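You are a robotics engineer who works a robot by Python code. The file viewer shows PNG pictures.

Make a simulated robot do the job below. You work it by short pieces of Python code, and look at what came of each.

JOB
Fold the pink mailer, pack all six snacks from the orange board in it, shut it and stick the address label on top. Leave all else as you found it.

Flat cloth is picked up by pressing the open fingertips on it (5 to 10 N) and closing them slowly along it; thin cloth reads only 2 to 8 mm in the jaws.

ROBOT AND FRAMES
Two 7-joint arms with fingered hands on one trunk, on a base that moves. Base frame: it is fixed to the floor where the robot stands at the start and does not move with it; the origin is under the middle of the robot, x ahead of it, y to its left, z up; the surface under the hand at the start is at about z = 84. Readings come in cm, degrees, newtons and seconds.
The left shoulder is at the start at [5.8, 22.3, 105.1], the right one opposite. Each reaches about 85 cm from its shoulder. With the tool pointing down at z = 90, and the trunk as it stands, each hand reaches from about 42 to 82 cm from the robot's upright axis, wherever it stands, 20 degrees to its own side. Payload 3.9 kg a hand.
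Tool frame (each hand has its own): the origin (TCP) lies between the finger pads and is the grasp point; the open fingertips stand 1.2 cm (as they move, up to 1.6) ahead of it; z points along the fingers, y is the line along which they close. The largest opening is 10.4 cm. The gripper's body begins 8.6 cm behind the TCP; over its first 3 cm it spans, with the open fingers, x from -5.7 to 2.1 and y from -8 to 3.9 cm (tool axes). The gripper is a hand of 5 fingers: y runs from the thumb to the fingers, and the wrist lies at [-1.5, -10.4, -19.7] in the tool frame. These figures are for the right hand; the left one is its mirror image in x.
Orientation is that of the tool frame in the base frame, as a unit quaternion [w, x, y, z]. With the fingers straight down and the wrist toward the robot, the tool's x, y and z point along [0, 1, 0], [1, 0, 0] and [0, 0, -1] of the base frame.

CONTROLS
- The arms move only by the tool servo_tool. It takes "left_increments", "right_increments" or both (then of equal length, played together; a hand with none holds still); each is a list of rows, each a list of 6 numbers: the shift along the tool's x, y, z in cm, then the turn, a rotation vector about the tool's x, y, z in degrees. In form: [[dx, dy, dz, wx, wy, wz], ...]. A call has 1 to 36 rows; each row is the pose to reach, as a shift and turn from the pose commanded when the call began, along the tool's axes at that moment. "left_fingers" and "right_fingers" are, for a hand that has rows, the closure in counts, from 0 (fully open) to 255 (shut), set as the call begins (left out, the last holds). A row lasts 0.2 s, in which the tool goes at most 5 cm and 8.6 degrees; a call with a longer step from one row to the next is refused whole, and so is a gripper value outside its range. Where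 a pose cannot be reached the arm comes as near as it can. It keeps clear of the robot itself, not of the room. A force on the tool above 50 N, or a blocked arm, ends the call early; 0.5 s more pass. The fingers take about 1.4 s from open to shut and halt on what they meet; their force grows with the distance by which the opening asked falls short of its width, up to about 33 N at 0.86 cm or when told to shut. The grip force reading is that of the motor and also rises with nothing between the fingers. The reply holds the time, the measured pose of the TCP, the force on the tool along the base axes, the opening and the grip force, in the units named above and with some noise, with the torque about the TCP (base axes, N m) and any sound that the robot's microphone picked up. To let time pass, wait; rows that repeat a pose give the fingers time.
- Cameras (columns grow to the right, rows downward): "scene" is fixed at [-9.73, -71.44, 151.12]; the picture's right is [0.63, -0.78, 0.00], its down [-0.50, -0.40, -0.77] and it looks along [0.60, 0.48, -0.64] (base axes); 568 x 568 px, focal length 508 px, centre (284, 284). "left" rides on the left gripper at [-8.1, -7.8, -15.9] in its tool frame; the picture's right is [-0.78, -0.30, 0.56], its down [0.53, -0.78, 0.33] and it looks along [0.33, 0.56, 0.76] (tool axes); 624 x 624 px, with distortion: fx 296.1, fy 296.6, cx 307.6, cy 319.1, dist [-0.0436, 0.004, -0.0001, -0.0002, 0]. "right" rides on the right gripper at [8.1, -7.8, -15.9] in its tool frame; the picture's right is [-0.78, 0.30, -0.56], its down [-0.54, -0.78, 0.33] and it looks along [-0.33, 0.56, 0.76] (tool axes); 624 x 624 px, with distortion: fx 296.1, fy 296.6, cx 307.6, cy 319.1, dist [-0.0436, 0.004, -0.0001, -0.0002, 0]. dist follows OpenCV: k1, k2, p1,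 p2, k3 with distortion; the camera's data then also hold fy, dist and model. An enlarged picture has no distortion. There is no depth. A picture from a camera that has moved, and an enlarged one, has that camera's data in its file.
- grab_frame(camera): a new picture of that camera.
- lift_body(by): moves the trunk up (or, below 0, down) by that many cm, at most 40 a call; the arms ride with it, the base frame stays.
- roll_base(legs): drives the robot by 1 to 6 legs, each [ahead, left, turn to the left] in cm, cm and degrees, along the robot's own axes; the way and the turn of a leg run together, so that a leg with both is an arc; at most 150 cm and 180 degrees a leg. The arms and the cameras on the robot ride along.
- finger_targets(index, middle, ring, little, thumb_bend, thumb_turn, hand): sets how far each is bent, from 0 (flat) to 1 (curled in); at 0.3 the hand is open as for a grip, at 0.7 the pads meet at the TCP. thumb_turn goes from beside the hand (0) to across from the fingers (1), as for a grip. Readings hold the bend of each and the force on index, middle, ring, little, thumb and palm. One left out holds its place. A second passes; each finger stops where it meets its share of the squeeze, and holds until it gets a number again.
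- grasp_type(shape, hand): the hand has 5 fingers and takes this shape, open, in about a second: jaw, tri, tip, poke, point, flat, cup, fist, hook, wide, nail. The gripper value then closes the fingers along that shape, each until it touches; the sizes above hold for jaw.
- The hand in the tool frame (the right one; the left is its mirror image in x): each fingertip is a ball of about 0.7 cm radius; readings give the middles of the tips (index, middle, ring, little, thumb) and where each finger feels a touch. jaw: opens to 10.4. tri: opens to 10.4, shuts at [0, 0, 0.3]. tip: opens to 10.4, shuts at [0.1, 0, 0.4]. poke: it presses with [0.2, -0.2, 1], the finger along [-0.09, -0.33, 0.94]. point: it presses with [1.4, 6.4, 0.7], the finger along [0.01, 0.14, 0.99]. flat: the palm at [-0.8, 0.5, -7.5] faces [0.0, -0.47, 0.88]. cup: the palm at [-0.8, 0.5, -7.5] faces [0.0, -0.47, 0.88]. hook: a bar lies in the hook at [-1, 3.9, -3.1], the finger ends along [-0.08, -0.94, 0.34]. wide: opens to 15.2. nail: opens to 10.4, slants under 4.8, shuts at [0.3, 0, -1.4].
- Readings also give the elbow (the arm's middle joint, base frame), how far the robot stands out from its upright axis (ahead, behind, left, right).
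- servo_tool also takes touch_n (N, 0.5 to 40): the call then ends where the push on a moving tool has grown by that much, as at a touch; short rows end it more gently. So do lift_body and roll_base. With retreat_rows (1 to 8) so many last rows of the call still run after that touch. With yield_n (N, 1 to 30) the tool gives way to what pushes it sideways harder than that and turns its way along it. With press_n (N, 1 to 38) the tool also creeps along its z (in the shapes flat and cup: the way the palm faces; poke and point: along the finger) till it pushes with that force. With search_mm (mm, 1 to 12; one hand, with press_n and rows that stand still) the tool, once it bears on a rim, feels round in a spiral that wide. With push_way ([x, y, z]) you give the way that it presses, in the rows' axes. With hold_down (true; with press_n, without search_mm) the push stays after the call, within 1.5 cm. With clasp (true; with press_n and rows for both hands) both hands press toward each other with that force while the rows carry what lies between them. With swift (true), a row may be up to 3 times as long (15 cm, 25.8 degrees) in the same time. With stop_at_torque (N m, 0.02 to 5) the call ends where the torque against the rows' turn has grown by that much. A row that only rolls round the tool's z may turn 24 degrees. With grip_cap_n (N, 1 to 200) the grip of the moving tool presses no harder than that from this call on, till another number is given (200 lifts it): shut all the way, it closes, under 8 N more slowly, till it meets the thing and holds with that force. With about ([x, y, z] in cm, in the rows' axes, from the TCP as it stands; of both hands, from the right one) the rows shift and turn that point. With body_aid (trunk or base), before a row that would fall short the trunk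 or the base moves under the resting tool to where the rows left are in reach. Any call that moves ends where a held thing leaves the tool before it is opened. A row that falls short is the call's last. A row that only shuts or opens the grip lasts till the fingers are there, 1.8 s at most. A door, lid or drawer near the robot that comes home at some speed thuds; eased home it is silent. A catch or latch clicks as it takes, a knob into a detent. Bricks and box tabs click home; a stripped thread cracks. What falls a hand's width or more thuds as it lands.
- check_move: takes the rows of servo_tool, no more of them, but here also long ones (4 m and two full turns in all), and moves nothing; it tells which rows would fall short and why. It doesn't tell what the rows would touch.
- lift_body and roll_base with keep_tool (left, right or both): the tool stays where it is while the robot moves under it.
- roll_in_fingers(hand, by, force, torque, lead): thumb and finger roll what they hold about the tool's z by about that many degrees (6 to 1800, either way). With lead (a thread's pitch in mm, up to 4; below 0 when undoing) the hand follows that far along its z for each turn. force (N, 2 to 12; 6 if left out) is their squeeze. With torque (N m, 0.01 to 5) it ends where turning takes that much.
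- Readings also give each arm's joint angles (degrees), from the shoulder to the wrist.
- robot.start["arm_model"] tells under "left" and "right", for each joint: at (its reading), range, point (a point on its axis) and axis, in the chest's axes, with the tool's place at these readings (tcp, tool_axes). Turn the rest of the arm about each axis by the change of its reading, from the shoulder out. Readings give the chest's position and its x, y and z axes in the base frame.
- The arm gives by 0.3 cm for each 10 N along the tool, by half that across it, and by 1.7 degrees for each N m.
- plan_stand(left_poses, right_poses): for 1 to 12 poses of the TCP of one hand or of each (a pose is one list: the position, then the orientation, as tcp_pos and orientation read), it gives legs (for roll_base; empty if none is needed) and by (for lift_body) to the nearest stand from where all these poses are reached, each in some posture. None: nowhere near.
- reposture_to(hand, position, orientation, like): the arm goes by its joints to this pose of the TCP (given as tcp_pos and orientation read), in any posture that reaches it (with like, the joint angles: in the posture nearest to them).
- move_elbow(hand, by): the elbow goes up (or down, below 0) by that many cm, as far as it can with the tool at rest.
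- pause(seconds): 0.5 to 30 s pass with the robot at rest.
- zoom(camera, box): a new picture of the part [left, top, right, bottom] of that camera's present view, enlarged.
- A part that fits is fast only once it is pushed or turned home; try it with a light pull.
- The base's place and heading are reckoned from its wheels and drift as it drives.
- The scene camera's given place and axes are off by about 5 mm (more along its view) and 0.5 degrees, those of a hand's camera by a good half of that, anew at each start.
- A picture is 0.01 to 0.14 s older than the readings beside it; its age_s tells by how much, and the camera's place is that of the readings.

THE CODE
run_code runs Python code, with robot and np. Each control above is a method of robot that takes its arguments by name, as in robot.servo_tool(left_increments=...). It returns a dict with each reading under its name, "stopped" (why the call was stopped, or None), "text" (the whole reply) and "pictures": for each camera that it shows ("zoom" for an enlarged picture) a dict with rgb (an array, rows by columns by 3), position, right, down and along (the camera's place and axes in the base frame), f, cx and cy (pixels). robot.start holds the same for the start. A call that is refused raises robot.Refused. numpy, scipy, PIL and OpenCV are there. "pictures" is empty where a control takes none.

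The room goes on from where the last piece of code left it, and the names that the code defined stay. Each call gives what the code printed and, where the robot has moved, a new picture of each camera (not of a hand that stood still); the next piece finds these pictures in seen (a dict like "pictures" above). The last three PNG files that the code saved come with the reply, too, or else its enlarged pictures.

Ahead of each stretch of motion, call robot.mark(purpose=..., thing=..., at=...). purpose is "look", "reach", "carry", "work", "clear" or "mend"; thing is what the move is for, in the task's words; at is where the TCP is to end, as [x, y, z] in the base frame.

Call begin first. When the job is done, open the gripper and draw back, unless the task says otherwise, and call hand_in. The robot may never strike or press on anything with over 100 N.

Request:
begin()

```text
The code runs in /workdir/runs/start0.
time: 0.0
left_tcp_pos: [48.21, -0.3, 105.46]
left_orientation: [-0.001, 0.707, 0.707, 0.0]
left_force: [0.4, 0.4, -1.0]
left_moment: [0.05, -0.03, -0.01]
left_finger_gap: 10.38
left_grip_force: 0.0
left_shape: jaw
left_bend: [0.3, 0.3, 0.3, 0.3, 0.3, 0.97]
left_finger forces: [0.1, 0.0, 0.0, 0.0, 0.0, 0.1]
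left_fingertips: [[-0.61, 5.81, 0.34], [1.08, 5.88, 0.36], [2.78, 6.07, -0.05], [4.31, 5.69, -1.96], [-0.04, -5.87, 0.15]]
left_joint angles: [107.0, 12.6, -60.2, 101.1, 63.2, -115.2, 74.7]
left_elbow: [37.6, 27.87, 110.35]
right_tcp_pos: [30.24, -40.33, 105.98]
right_orientation: [-0.001, 0.707, 0.707, 0.001]
right_force: [1.3, -0.8, -0.4]
right_moment: [-0.01, 0.02, -0.02]
right_finger_gap: 10.35
right_grip_force: 0.0
right_shape: jaw
right_bend: [0.3, 0.3, 0.3, 0.3, 0.3, 0.97]
right_finger forces: [0.1, 0.0, 0.0, 0.0, 0.0, 0.0]
right_fingertips: [[0.57, 5.84, 0.28], [-1.13, 5.93, 0.5], [-2.87, 5.84, 0.08], [-4.28, 5.66, -1.88], [-0.06, -5.93, 0.22]]
right_joint angles: [59.8, 132.3, -23.9, 127.2, 122.2, -62.4, 15.0]
right_elbow: [-9.3, -47.06, 120.24]
trunk travel left (down, up): [-17.5, 21.6]
robot x, y, heading: [-0.11, 0.09, -0.0]
stands out: [55.8, 42.4, 34.2, 54.7]
chest position: [1.88, -0.24, 105.72]
chest axes: [[0.986, 0.0003, -0.167], [0.0, 1.0, 0.0017], [0.167, -0.0016, 0.986]]
at 0 s; pictures: scene, right, left
```

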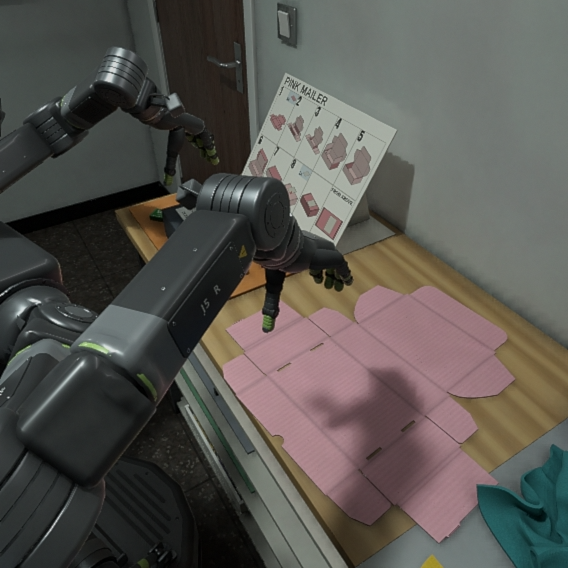

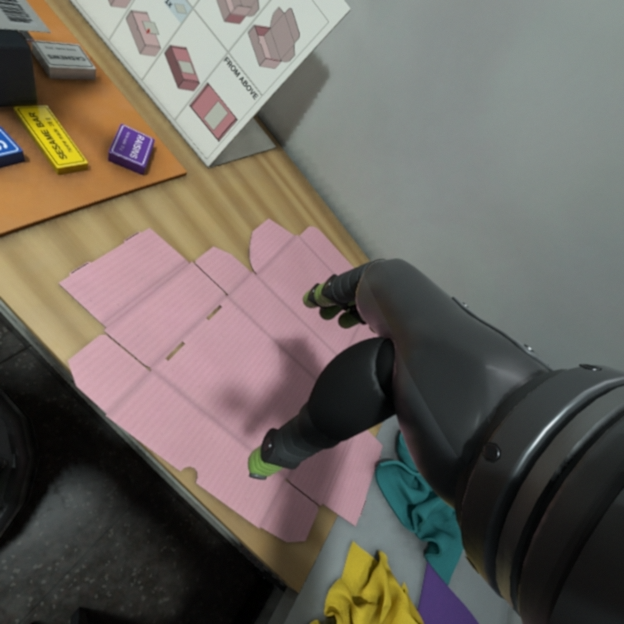

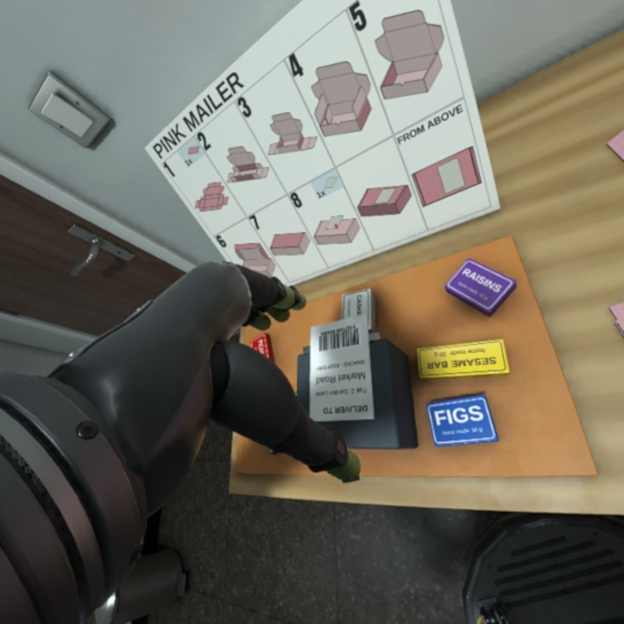

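```python
print(robot.start.keys())
for k,v in robot.start['pictures'].items():
    print(k,{a:b for a,b in v.items() if a!='rgb'})
print(robot.start['arm_model'])
r=robot.zoom(camera='left',box=[140,0,520,300])
r=robot.zoom(camera='scene',box=[230,60,410,240])
r=robot.zoom(camera='scene',box=[210,260,530,568])
print(r['text'])
print({a:b for a,b in r['pictures']['zoom'].items() if a!='rgb'}, r['pictures']['zoom']['rgb'].shape)
```

```text
dict_keys(['stopped', 'text', 'time', 'left_tcp_pos', 'left_orientation', 'left_force', 'left_moment', 'left_finger_gap', 'left_grip_force', 'left_shape', 'left_bend', 'left_finger forces', 'left_fingertips', 'left_joint angles', 'left_elbow', 'right_tcp_pos', 'right_orientation', 'right_force', 'right_moment', 'right_finger_gap', 'right_grip_force', 'right_shape', 'right_bend', 'right_finger forces', 'right_fingertips', 'right_joint angles', 'right_elbow', 'trunk travel left (down, up)', 'robot x, y, heading', 'stands out', 'chest position', 'chest axes', 'pictures', 'arm_model'])
scene {'position': array([ -9.73, -71.44, 151.12]), 'right': array([ 0.627, -0.779,  0.   ]), 'down': array([-0.4993, -0.4019, -0.7676]), 'along': array([ 0.598 ,  0.4813, -0.6409]), 'f': 507.8, 'cx': 284.0, 'cy': 284.0, 'age_s': 0.058}
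right {'position': array([ 22.47, -32.2 , 121.9 ]), 'right': array([ 0.2966, -0.7761,  0.5565]), 'down': array([-0.7769, -0.5349, -0.332 ]), 'along': array([ 0.5554, -0.3339, -0.7616]), 'f': 296.1, 'cx': 307.6, 'cy': 319.1, 'fy': 296.6, 'dist': array([-0.0436,  0.004 , -0.0001, -0.0002,  0.    ]), 'model': 'radial', 'age_s': 0.046}
left {'position': array([ 40.44,  -8.37, 121.32]), 'right': array([-0.2967, -0.7763, -0.5562]), 'down': array([-0.7774,  0.5346, -0.3315]), 'along': array([ 0.5547,  0.3341, -0.7621]), 'f': 296.1, 'cx': 307.6, 'cy': 319.1, 'fy': 296.6, 'dist': array([-0.0436,  0.004 , -0.0001, -0.0002,  0.    ]), 'model': 'radial', 'age_s': 0.039}
{'left': {'at': [107.0, 12.59, -60.18, 101.1, 63.24, -115.16, 74.73], 'range': [[-66.0, 170.0], [-23.0, 147.0], [-147.0, 147.0], [2.0, 144.0], [-164.0, 164.0], [-115.0, 115.0], [-172.0, 172.0]], 'point': [[3.94, 15.53, 0.03], [3.95, 22.48, 0.02], [13.12, 24.62, 2.82], [34.59, 27.93, 10.43], [35.03, 19.6, 15.72], [32.04, 1.67, 25.33], [36.03, 1.66, 21.55]], 'axis': [[-0.0003, -1.0, 0.0016], [-0.2928, 0.0017, 0.9562], [-0.9333, -0.2181, -0.2854], [0.3575, -0.4867, -0.7971], [0.1454, 0.8721, -0.4673], [-0.6627, -0.2648, -0.7005], [-0.7268, 0.0017, 0.6869]], 'slides': [False, False, False, False, False, False, False], 'tcp': [45.63, 0.12, 7.63], 'tool_axes': [[0.0002, 1.0, -0.0023], [0.986, 0.0002, 0.167], [0.167, -0.0023, -0.986]]}, 'right': {'at': [59.77, 132.33, -23.91, 127.19, 122.15, -62.43, 14.98], 'range': [[-66.0, 170.0], [-23.0, 147.0], [-147.0, 147.0], [2.0, 144.0], [-164.0, 164.0], [-115.0, 115.0], [-172.0, 172.0]], 'point': [[3.94, -15.18, 0.08], [3.93, -22.13, 0.09], [-1.79, -29.39, 3.43], [-13.7, -46.87, 12.51], [-4.81, -46.15, 16.77], [14.2, -41.43, 23.02], [18.19, -41.44, 19.25]], 'axis': [[-0.0003, -1.0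, 0.0016], [-0.5031, -0.0013, -0.8642], [-0.5822, -0.7386, 0.34], [-0.3801, 0.6169, 0.6892], [0.9245, 0.2298, 0.3042], [0.1775, -0.9656, 0.19], [0.7269, -0.0015, -0.6867]], 'slides': [False, False, False, False, False, False, False], 'tcp': [27.79, -39.97, 5.32], 'tool_axes': [[0.0001, 1.0, -0.0021], [0.9859, 0.0003, 0.1672], [0.1672, -0.0021, -0.9859]]}}
1.78 times; it has an f, cx and cy of its own
{'position': array([ -9.73, -71.44, 151.12]), 'right': array([ 0.627, -0.779,  0.   ]), 'down': array([-0.4993, -0.4019, -0.7676]), 'along': array([ 0.598 ,  0.4813, -0.6409]), 'f': 901.4, 'cx': 131.3, 'cy': 63.9, 'age_s': 0.058} (568, 568, 3)
at 0 s; pictures: 002_zoom.png, 003_zoom.png, 004_zoom.png
```

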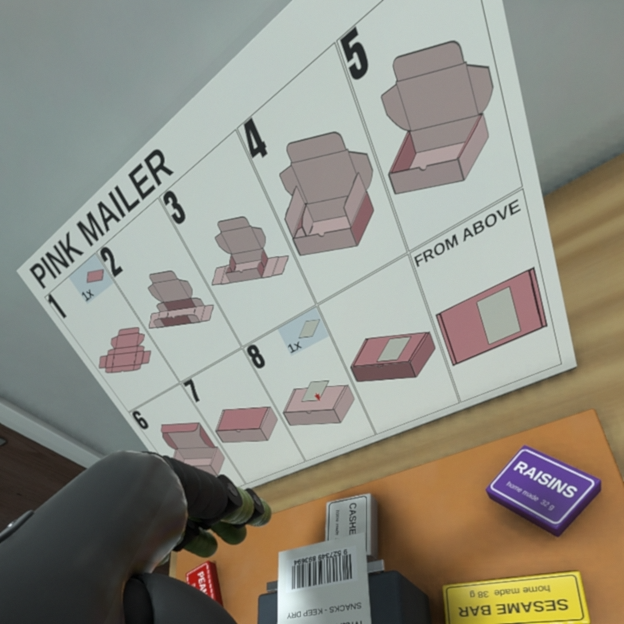

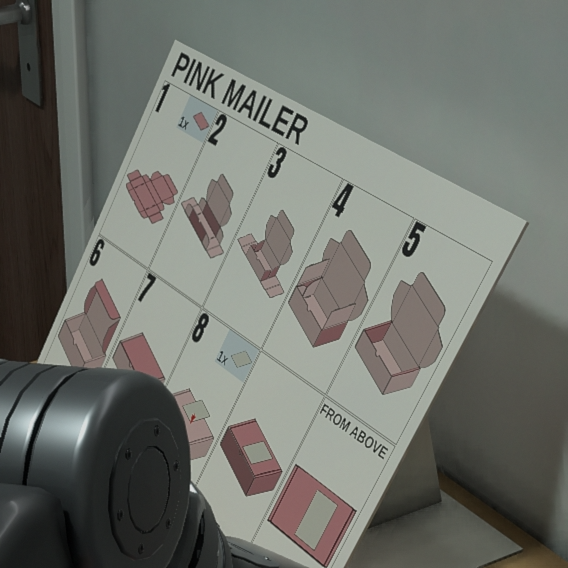

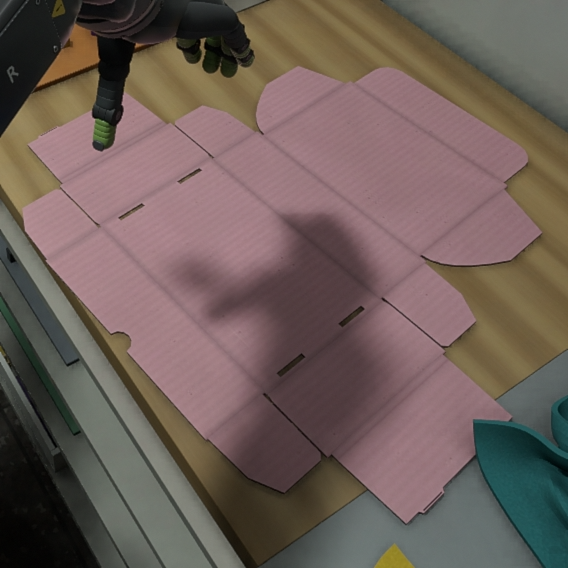

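```python
import cv2, os
from PIL import Image, ImageDraw
from scipy.spatial.transform import Rotation as Rot
np.set_printoptions(precision=2,suppress=True,linewidth=150)
def proj(c,P):
    P=np.asarray(P,float); d=P-np.array(c['position'])
    X=d@np.array(c['right']);Y=d@np.array(c['down']);Z=d@np.array(c['along'])
    x=X/Z;y=Y/Z
    if c.get('dist') is not None:
        k1,k2,p1,p2,k3=c['dist'];r2=x*x+y*y;s=1+k1*r2+k2*r2**2+k3*r2**3
        x,y=x*s+2*p1*x*y+p2*(r2+2*x*x),y*s+p1*(r2+2*y*y)+2*p2*x*y
    u=c['f']*x+c['cx'];v=c.get('fy',c['f'])*y+c['cy']
    u=np.where(Z>0,u,-1e4)
    return np.stack([u,v],-1)
def ray(c,uv):
    x=(uv[0]-c['cx'])/c['f'];y=(uv[1]-c['cy'])/c.get('fy',c['f'])
    if c.get('dist') is not None:
        K=np.eye(3);p=cv2.undistortPoints(np.array([[[x,y]]],float),K,np.array(c['dist'],float))[0,0];x,y=p
    d=np.array(c['along'])+x*np.array(c['right'])+y*np.array(c['down'])
    return np.array(c['position'],float),d/np.linalg.norm(d)
def onz(c,uv,z):
    o,d=ray(c,uv);return o+d*(z-o[2])/d[2]
def onplane(c,uv,p,n):
    o,d=ray(c,uv);n=np.array(n,float);return o+d*((np.array(p)-o)@n)/(d@n)
def tri(*obs):
    A=np.zeros((3,3));b=np.zeros(3);rs=[ray(c,uv) for c,uv in obs]
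    for o,d in rs:
        M=np.eye(3)-np.outer(d,d);A+=M;b+=M@o
    p=np.linalg.solve(A,b)
    return p,[round(float(np.linalg.norm(np.cross(p-o,d))),2) for o,d in rs]
def ortho(c,x0,x1,y0,y1,z,s=12,name=None,grid=5):
    # up = +x, right = -y
    H=int((x1-x0)*s);W=int((y1-y0)*s)
    xs=x1-(np.arange(H)+.5)/s;ys=y1-(np.arange(W)+.5)/s
    X,Y=np.meshgrid(xs,ys,indexing='ij')
    uv=proj(c,np.stack([X,Y,np.full_like(X,z)],-1)).astype(np.float32)
    im=cv2.remap(np.ascontiguousarray(c['rgb']),uv[...,0]-.5,uv[...,1]-.5,cv2.INTER_CUBIC)
    I=Image.fromarray(im);D=ImageDraw.Draw(I,'RGBA')
    if grid:
        for x in np.arange(np.ceil(x0/grid)*grid,x1,grid):
            D.line([(0,(x1-x)*s),(W,(x1-x)*s)],fill=(0,255,255,60));D.text((2,(x1-x)*s),'%g'%x,fill=(255,255,0))
        for y in np.arange(np.ceil(y0/grid)*grid,y1,grid):
            D.line([((y1-y)*s,0),((y1-y)*s,H)],fill=(0,255,255,60));D.text(((y1-y)*s+2,2),'%g'%y,fill=(255,255,0))
    if name:I.save(name)
    return I
S0=robot.start['pictures']
zs=r['pictures']['zoom']
ortho(zs,20,80,-72,-8,84,s=15,name='a.png')
ortho(S0['right'],20,80,-72,-8,84,s=15,name='b.png')
ortho(S0['left'],20,80,-30,34,84,s=15,name='c.png')
```

```text
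at 0 s; pictures: a.png, b.png, c.png
```

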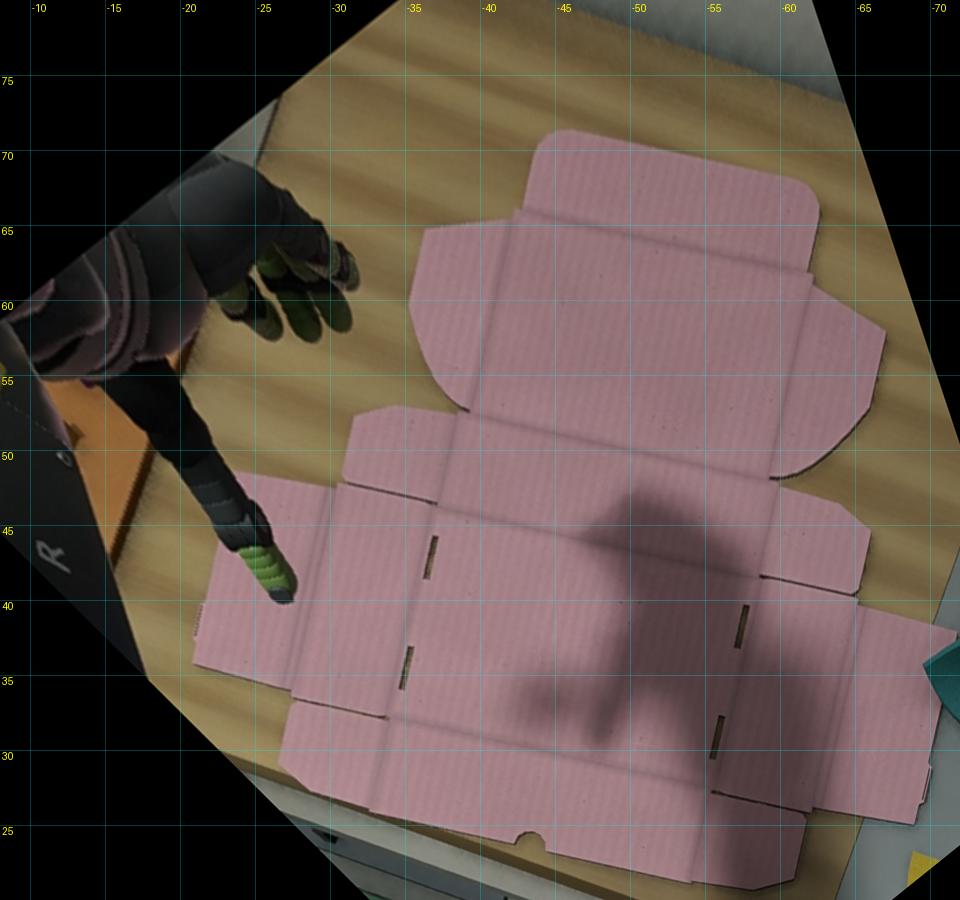

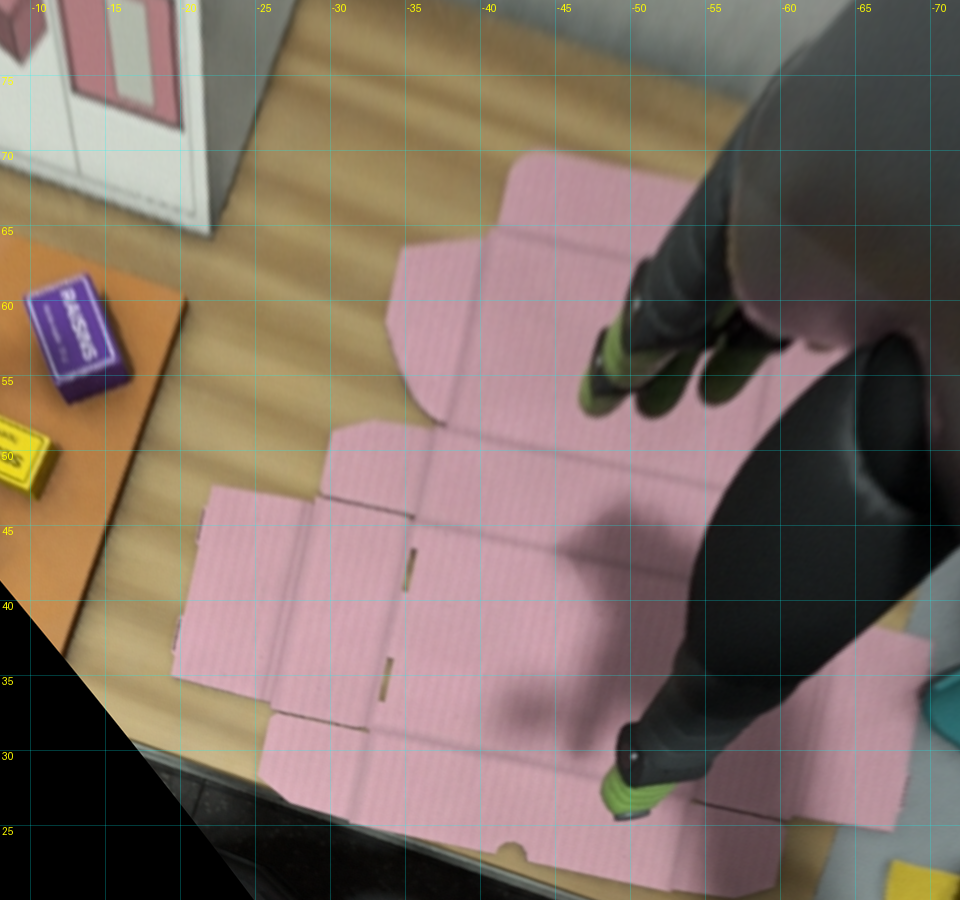

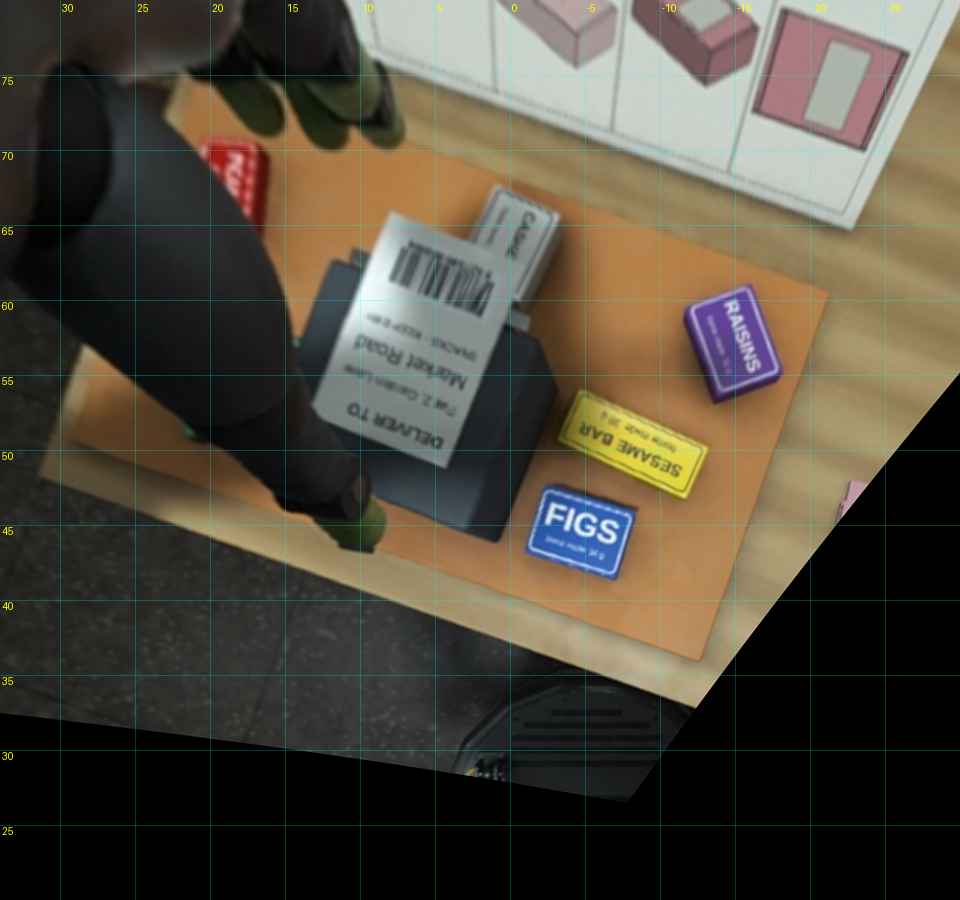

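```python
r=robot.zoom(camera='left',box=[180,100,320,240])
r=robot.zoom(camera='left',box=[300,0,460,160])
r=robot.zoom(camera='left',box=[220,170,370,320])
```

```text
at 0 s; pictures: 005_zoom.png, 006_zoom.png, 007_zoom.png
```

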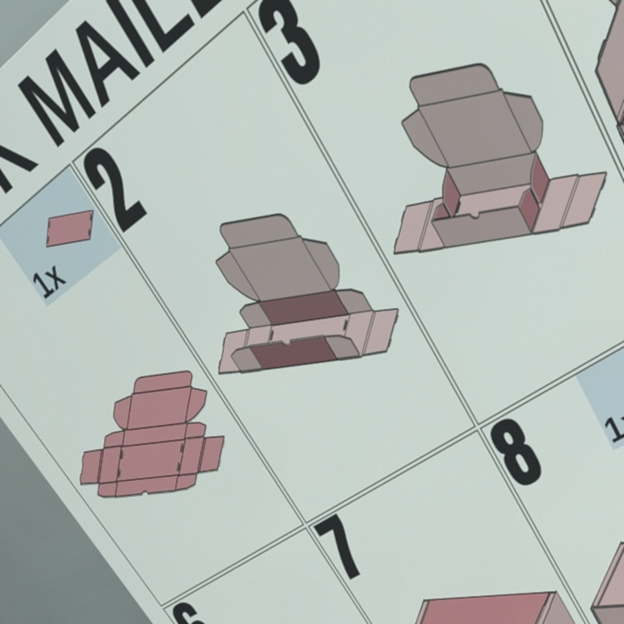

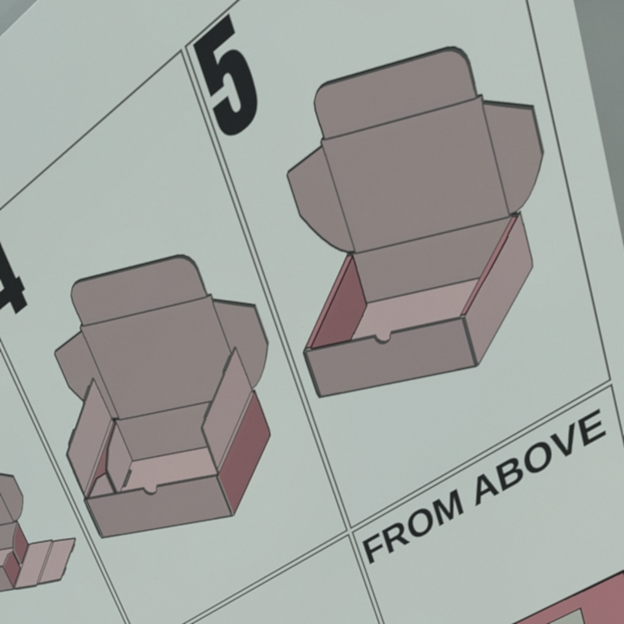

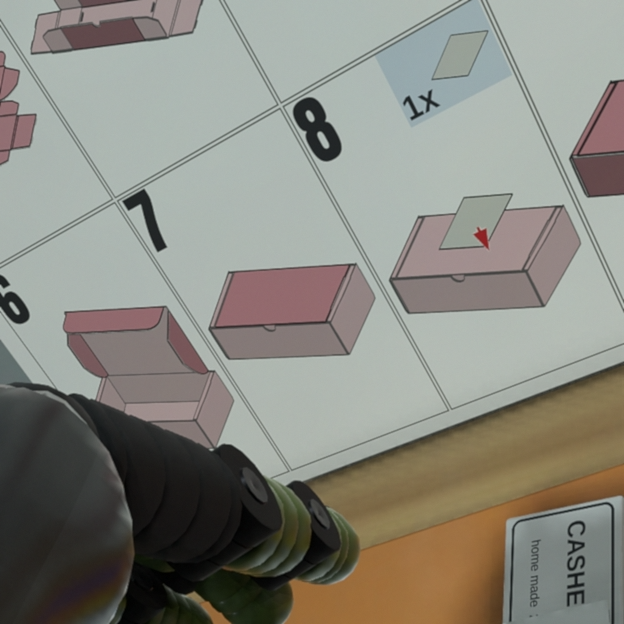

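```python
r=robot.zoom(camera='left',box=[230,260,450,480]); zl=r['pictures']['zoom']
r=robot.zoom(camera='right',box=[0,0,200,200]); zr1=r['pictures']['zoom']
r=robot.zoom(camera='right',box=[50,200,290,440]); zr2=r['pictures']['zoom']
```

```text
at 0 s; pictures: 008_zoom.png, 009_zoom.png, 010_zoom.png
```

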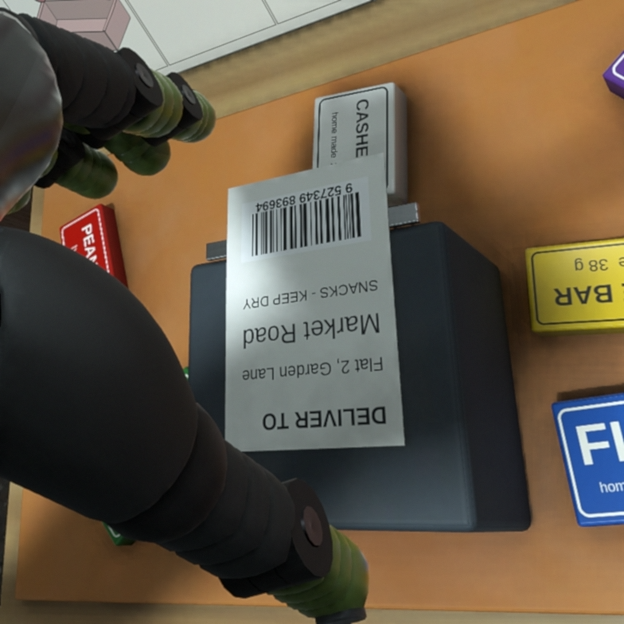

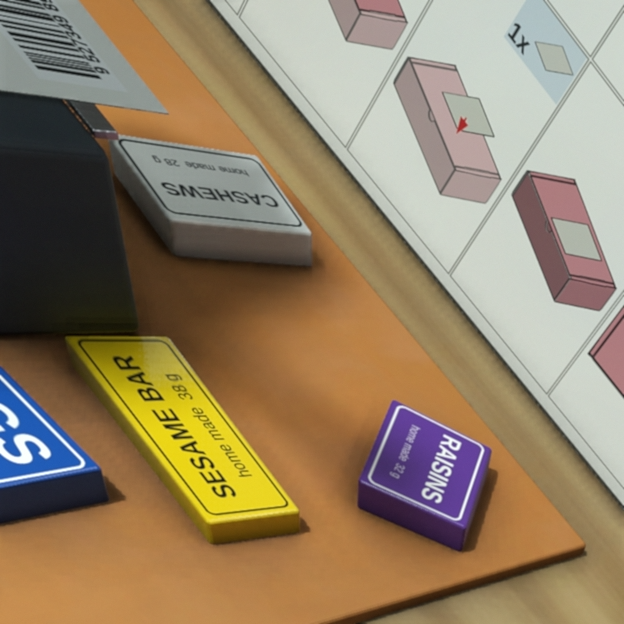

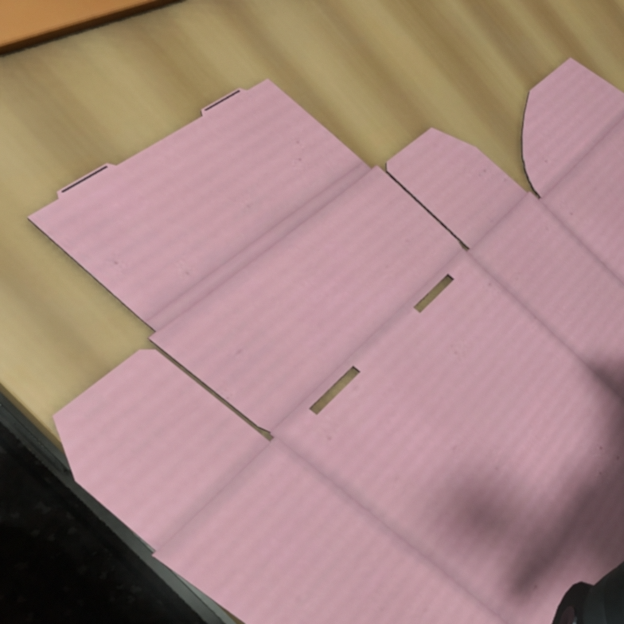

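```python
def Z(cam,box):
    return robot.zoom(camera=cam,box=[int(b) for b in box])['pictures']['zoom']
def tiles(cam,x0,y0,x1,y1,n):
    T=[]
    for y in np.arange(y0,y1,n*0.9):
        for x in np.arange(x0,x1,n*0.9):
            M=568 if cam=='scene' else 624
            x_=min(x,M-n);y_=min(y,M-n)
            T.append(Z(cam,[x_,y_,x_+n,y_+n]))
    return T
def samp(cs,P):
    out=np.zeros(P.shape[:2]+(3,),np.uint8);best=np.full(P.shape[:2],-1e9)
    for c in cs:
        uv=proj(c,P).astype(np.float32);h,w=c['rgb'].shape[:2]
        m=np.minimum(np.minimum(uv[...,0],w-uv[...,0]),np.minimum(uv[...,1],h-uv[...,1]))
        im=cv2.remap(np.ascontiguousarray(c['rgb']),uv[...,0]-.5,uv[...,1]-.5,cv2.INTER_CUBIC)
        k=(m>0)&(m>best);out[k]=im[k];best[k]=m[k]
    return out
def orthoF(cs,O,ang,u0,u1,v0,v1,z,s=15,name=None,grid=5):
    # frame: u ahead, v left, turned by ang about O
    a=np.radians(ang);eu=np.array([np.cos(a),np.sin(a)]);ev=np.array([-np.sin(a),np.cos(a)])
    H=int((u1-u0)*s);W=int((v1-v0)*s)
    U,V=np.meshgrid(u1-(np.arange(H)+.5)/s,v1-(np.arange(W)+.5)/s,indexing='ij')
    P=np.stack([O[0]+U*eu[0]+V*ev[0],O[1]+U*eu[1]+V*ev[1],np.full_like(U,z)],-1)
    I=Image.fromarray(samp(cs if isinstance(cs,list) else [cs],P));D=ImageDraw.Draw(I,'RGBA')
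    if grid:
        for x in np.arange(np.ceil(u0/grid)*grid,u1,grid):
            D.line([(0,(u1-x)*s),(W,(u1-x)*s)],fill=(0,255,255,50));D.text((2,(u1-x)*s),'%g'%x,fill=(255,255,0))
        for y in np.arange(np.ceil(v0/grid)*grid,v1,grid):
            D.line([((v1-y)*s,0),((v1-y)*s,H)],fill=(0,255,255,50));D.text(((v1-y)*s+2,2),'%g'%y,fill=(255,255,0))
    if name:I.save(name)
    return I
TS=tiles('scene',205,270,520,560,120)
TR=tiles('right',50,205,390,550,130)
print(len(TS),len(TR))
orthoF(TS,[36.6,-46.0],-12,-18,36,-28,28,84,s=20,name='a.png')
orthoF(TR,[35.8,-44.6],-12,-18,36,-28,28,84,s=20,name='b.png')
```

```text
9 9
at 0 s; pictures: a.png, b.png
```

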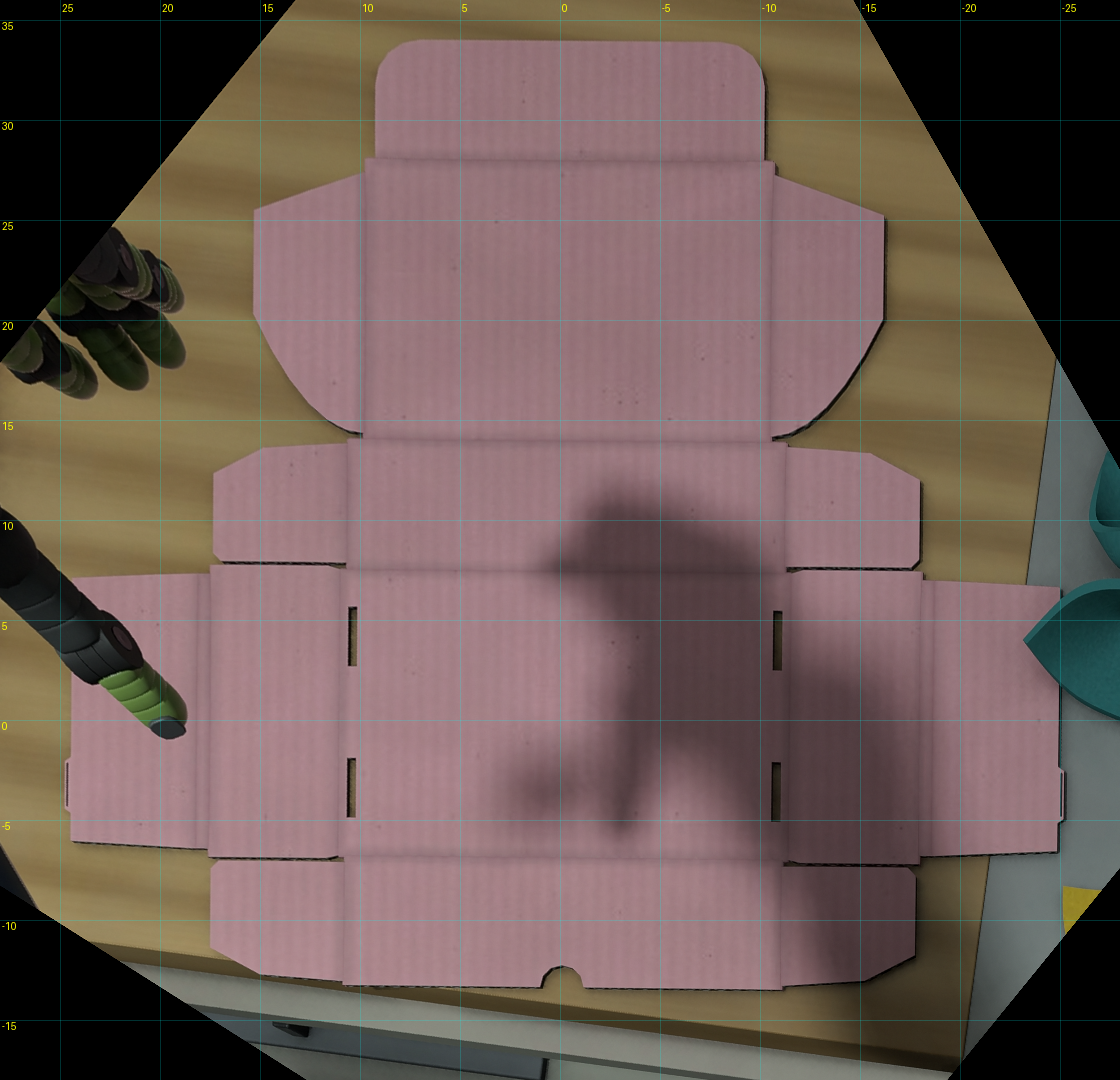

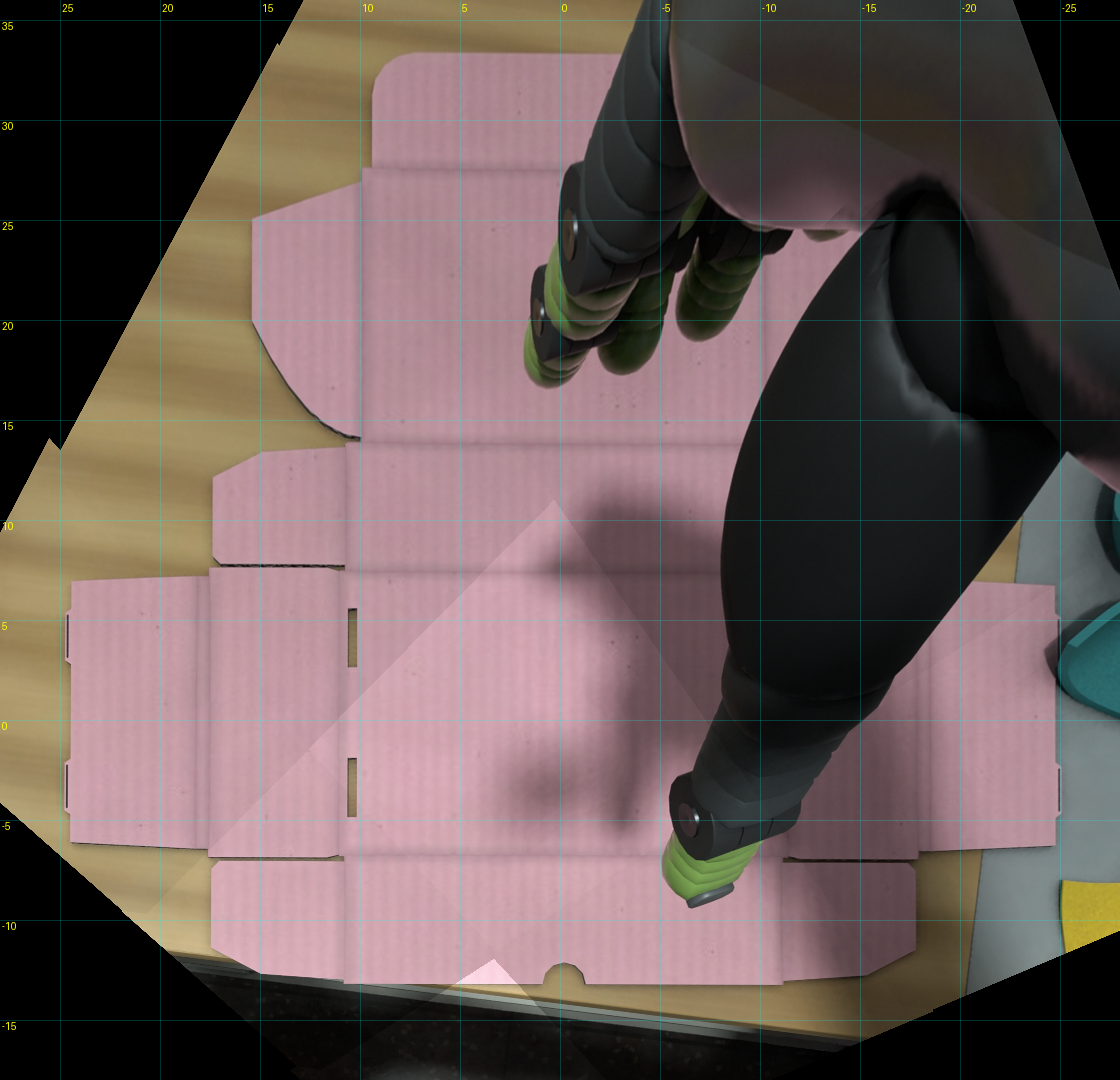

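```python
a=Z('scene',[295,225,375,305]); b=Z('scene',[235,270,305,340]); c=Z('scene',[150,110,230,200])
d=Z('right',[235,420,305,490]); e=Z('right',[295,260,375,340]); f=Z('left',[240,270,315,345]); g=Z('left',[300,425,370,495])
def mont(L,name,n=3,s=None):
    ims=[Image.fromarray(x['rgb']) if isinstance(x,dict) else x for x in L]
    if s: ims=[i.resize((s,int(s*i.size[1]/i.size[0]))) for i in ims]
    w=max(i.size[0] for i in ims);h=max(i.size[1] for i in ims)
    M=Image.new('RGB',(w*min(n,len(ims)),h*((len(ims)+n-1)//n)))
    for k,i in enumerate(ims):M.paste(i,(w*(k%n),h*(k//n)))
    M.save(name)
def br(c,g=0.65):
    return Image.fromarray((255*(c['rgb']/255.)**g).astype(np.uint8))
mont([br(a),br(b),br(c)],'a.png');mont([br(d),br(e),br(f),br(g)],'b.png',2)
```

```text
at 0 s; pictures: a.png, b.png
```

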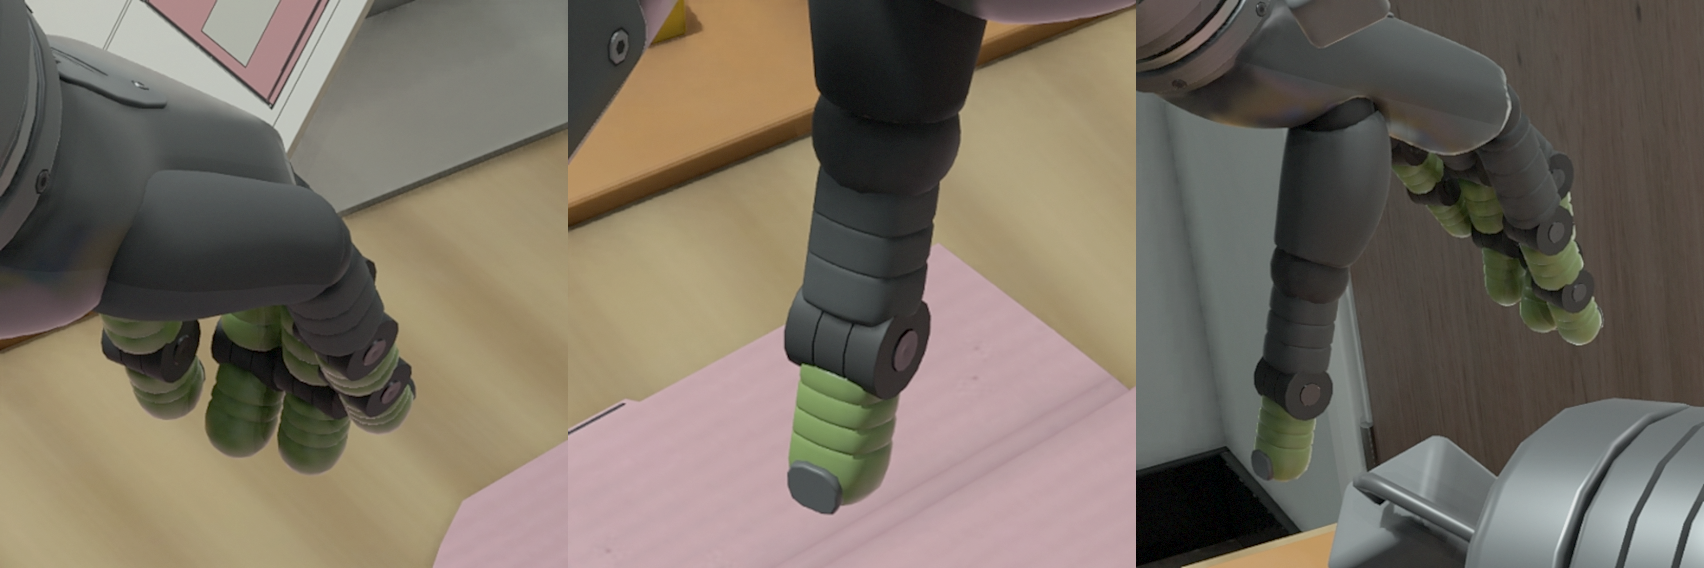

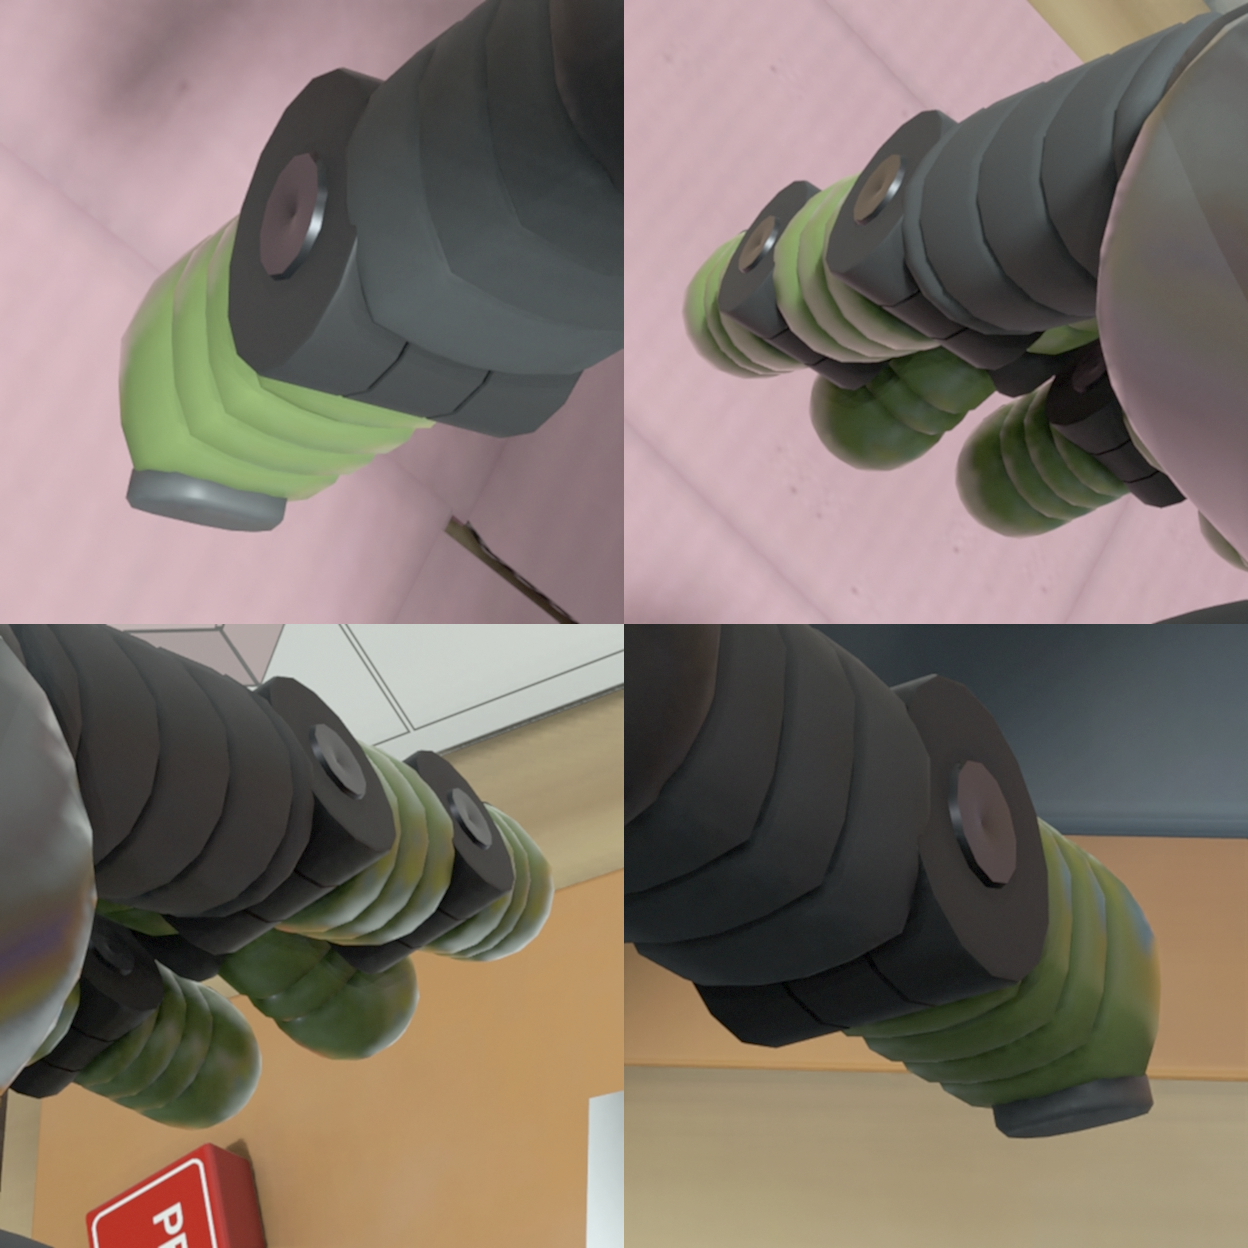

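```python
import time
a=Z('right',[0,280,344,624]); b=Z('scene',[130,300,398,568]); c=Z('left',[200,200,624,624])
mont([br(a,.55),br(b,.6),br(c,.6)],'a.png')
TR2=tiles('right',0,280,330,624,130)
orthoF(TR2,[35.8,-44.6],-12,-24,0,-30,34,84,s=22,name='b.png',grid=2)
```

```text
at 0 s; pictures: a.png, b.png
```

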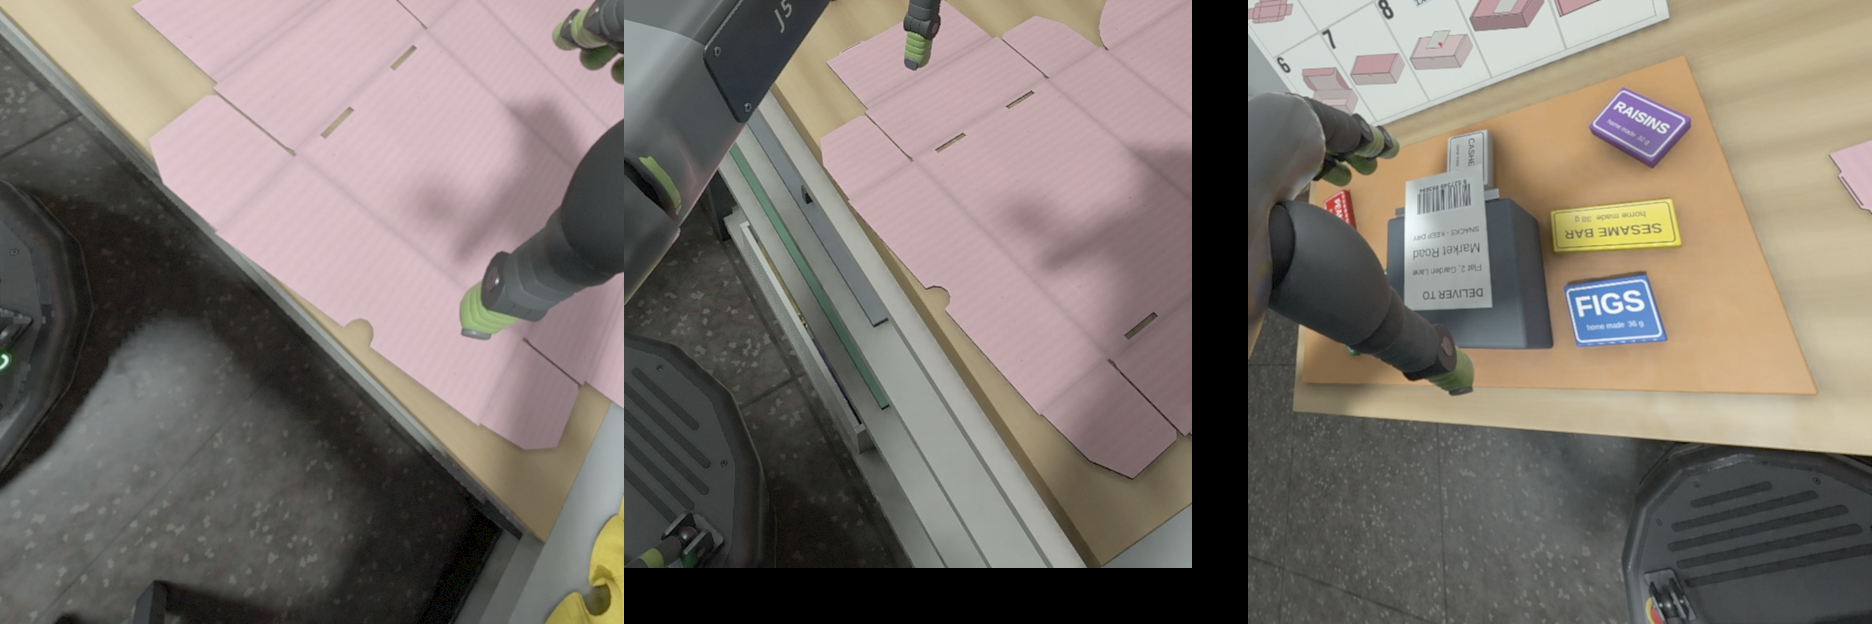

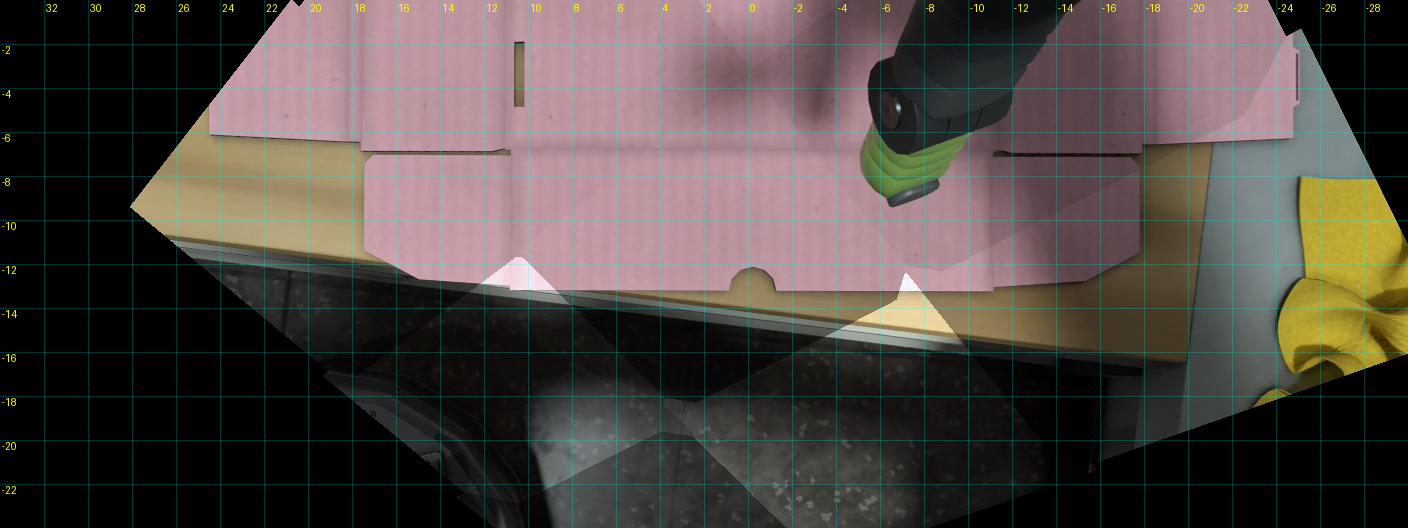

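```python
def gam(I,g=.55): return Image.fromarray((255*(np.array(I)/255.)**g).astype(np.uint8))
TA=-19.0
a=gam(orthoF(S0['right'],[0,0],TA,-50,70,-80,50,0,s=5,grid=10))
b=gam(orthoF(S0['scene'],[0,0],TA,-50,70,-80,50,0,s=5,grid=10))
c=gam(orthoF(S0['left'],[0,0],TA,-50,70,-80,50,0,s=5,grid=10))
mont([a,b,c],'a.png')
a=gam(orthoF(S0['right'],[0,0],TA,0,100,-80,50,84,s=5,grid=10),.8)
b=gam(orthoF(S0['scene'],[0,0],TA,0,100,-80,50,84,s=5,grid=10),.8)
c=gam(orthoF(S0['left'],[0,0],TA,0,100,-80,50,84,s=5,grid=10),.8)
mont([a,b,c],'b.png')
d=Z('right',[0,424,330,624]);br(d,.45).save('c.png')
```

```text
at 0 s; pictures: a.png, b.png, c.png
```

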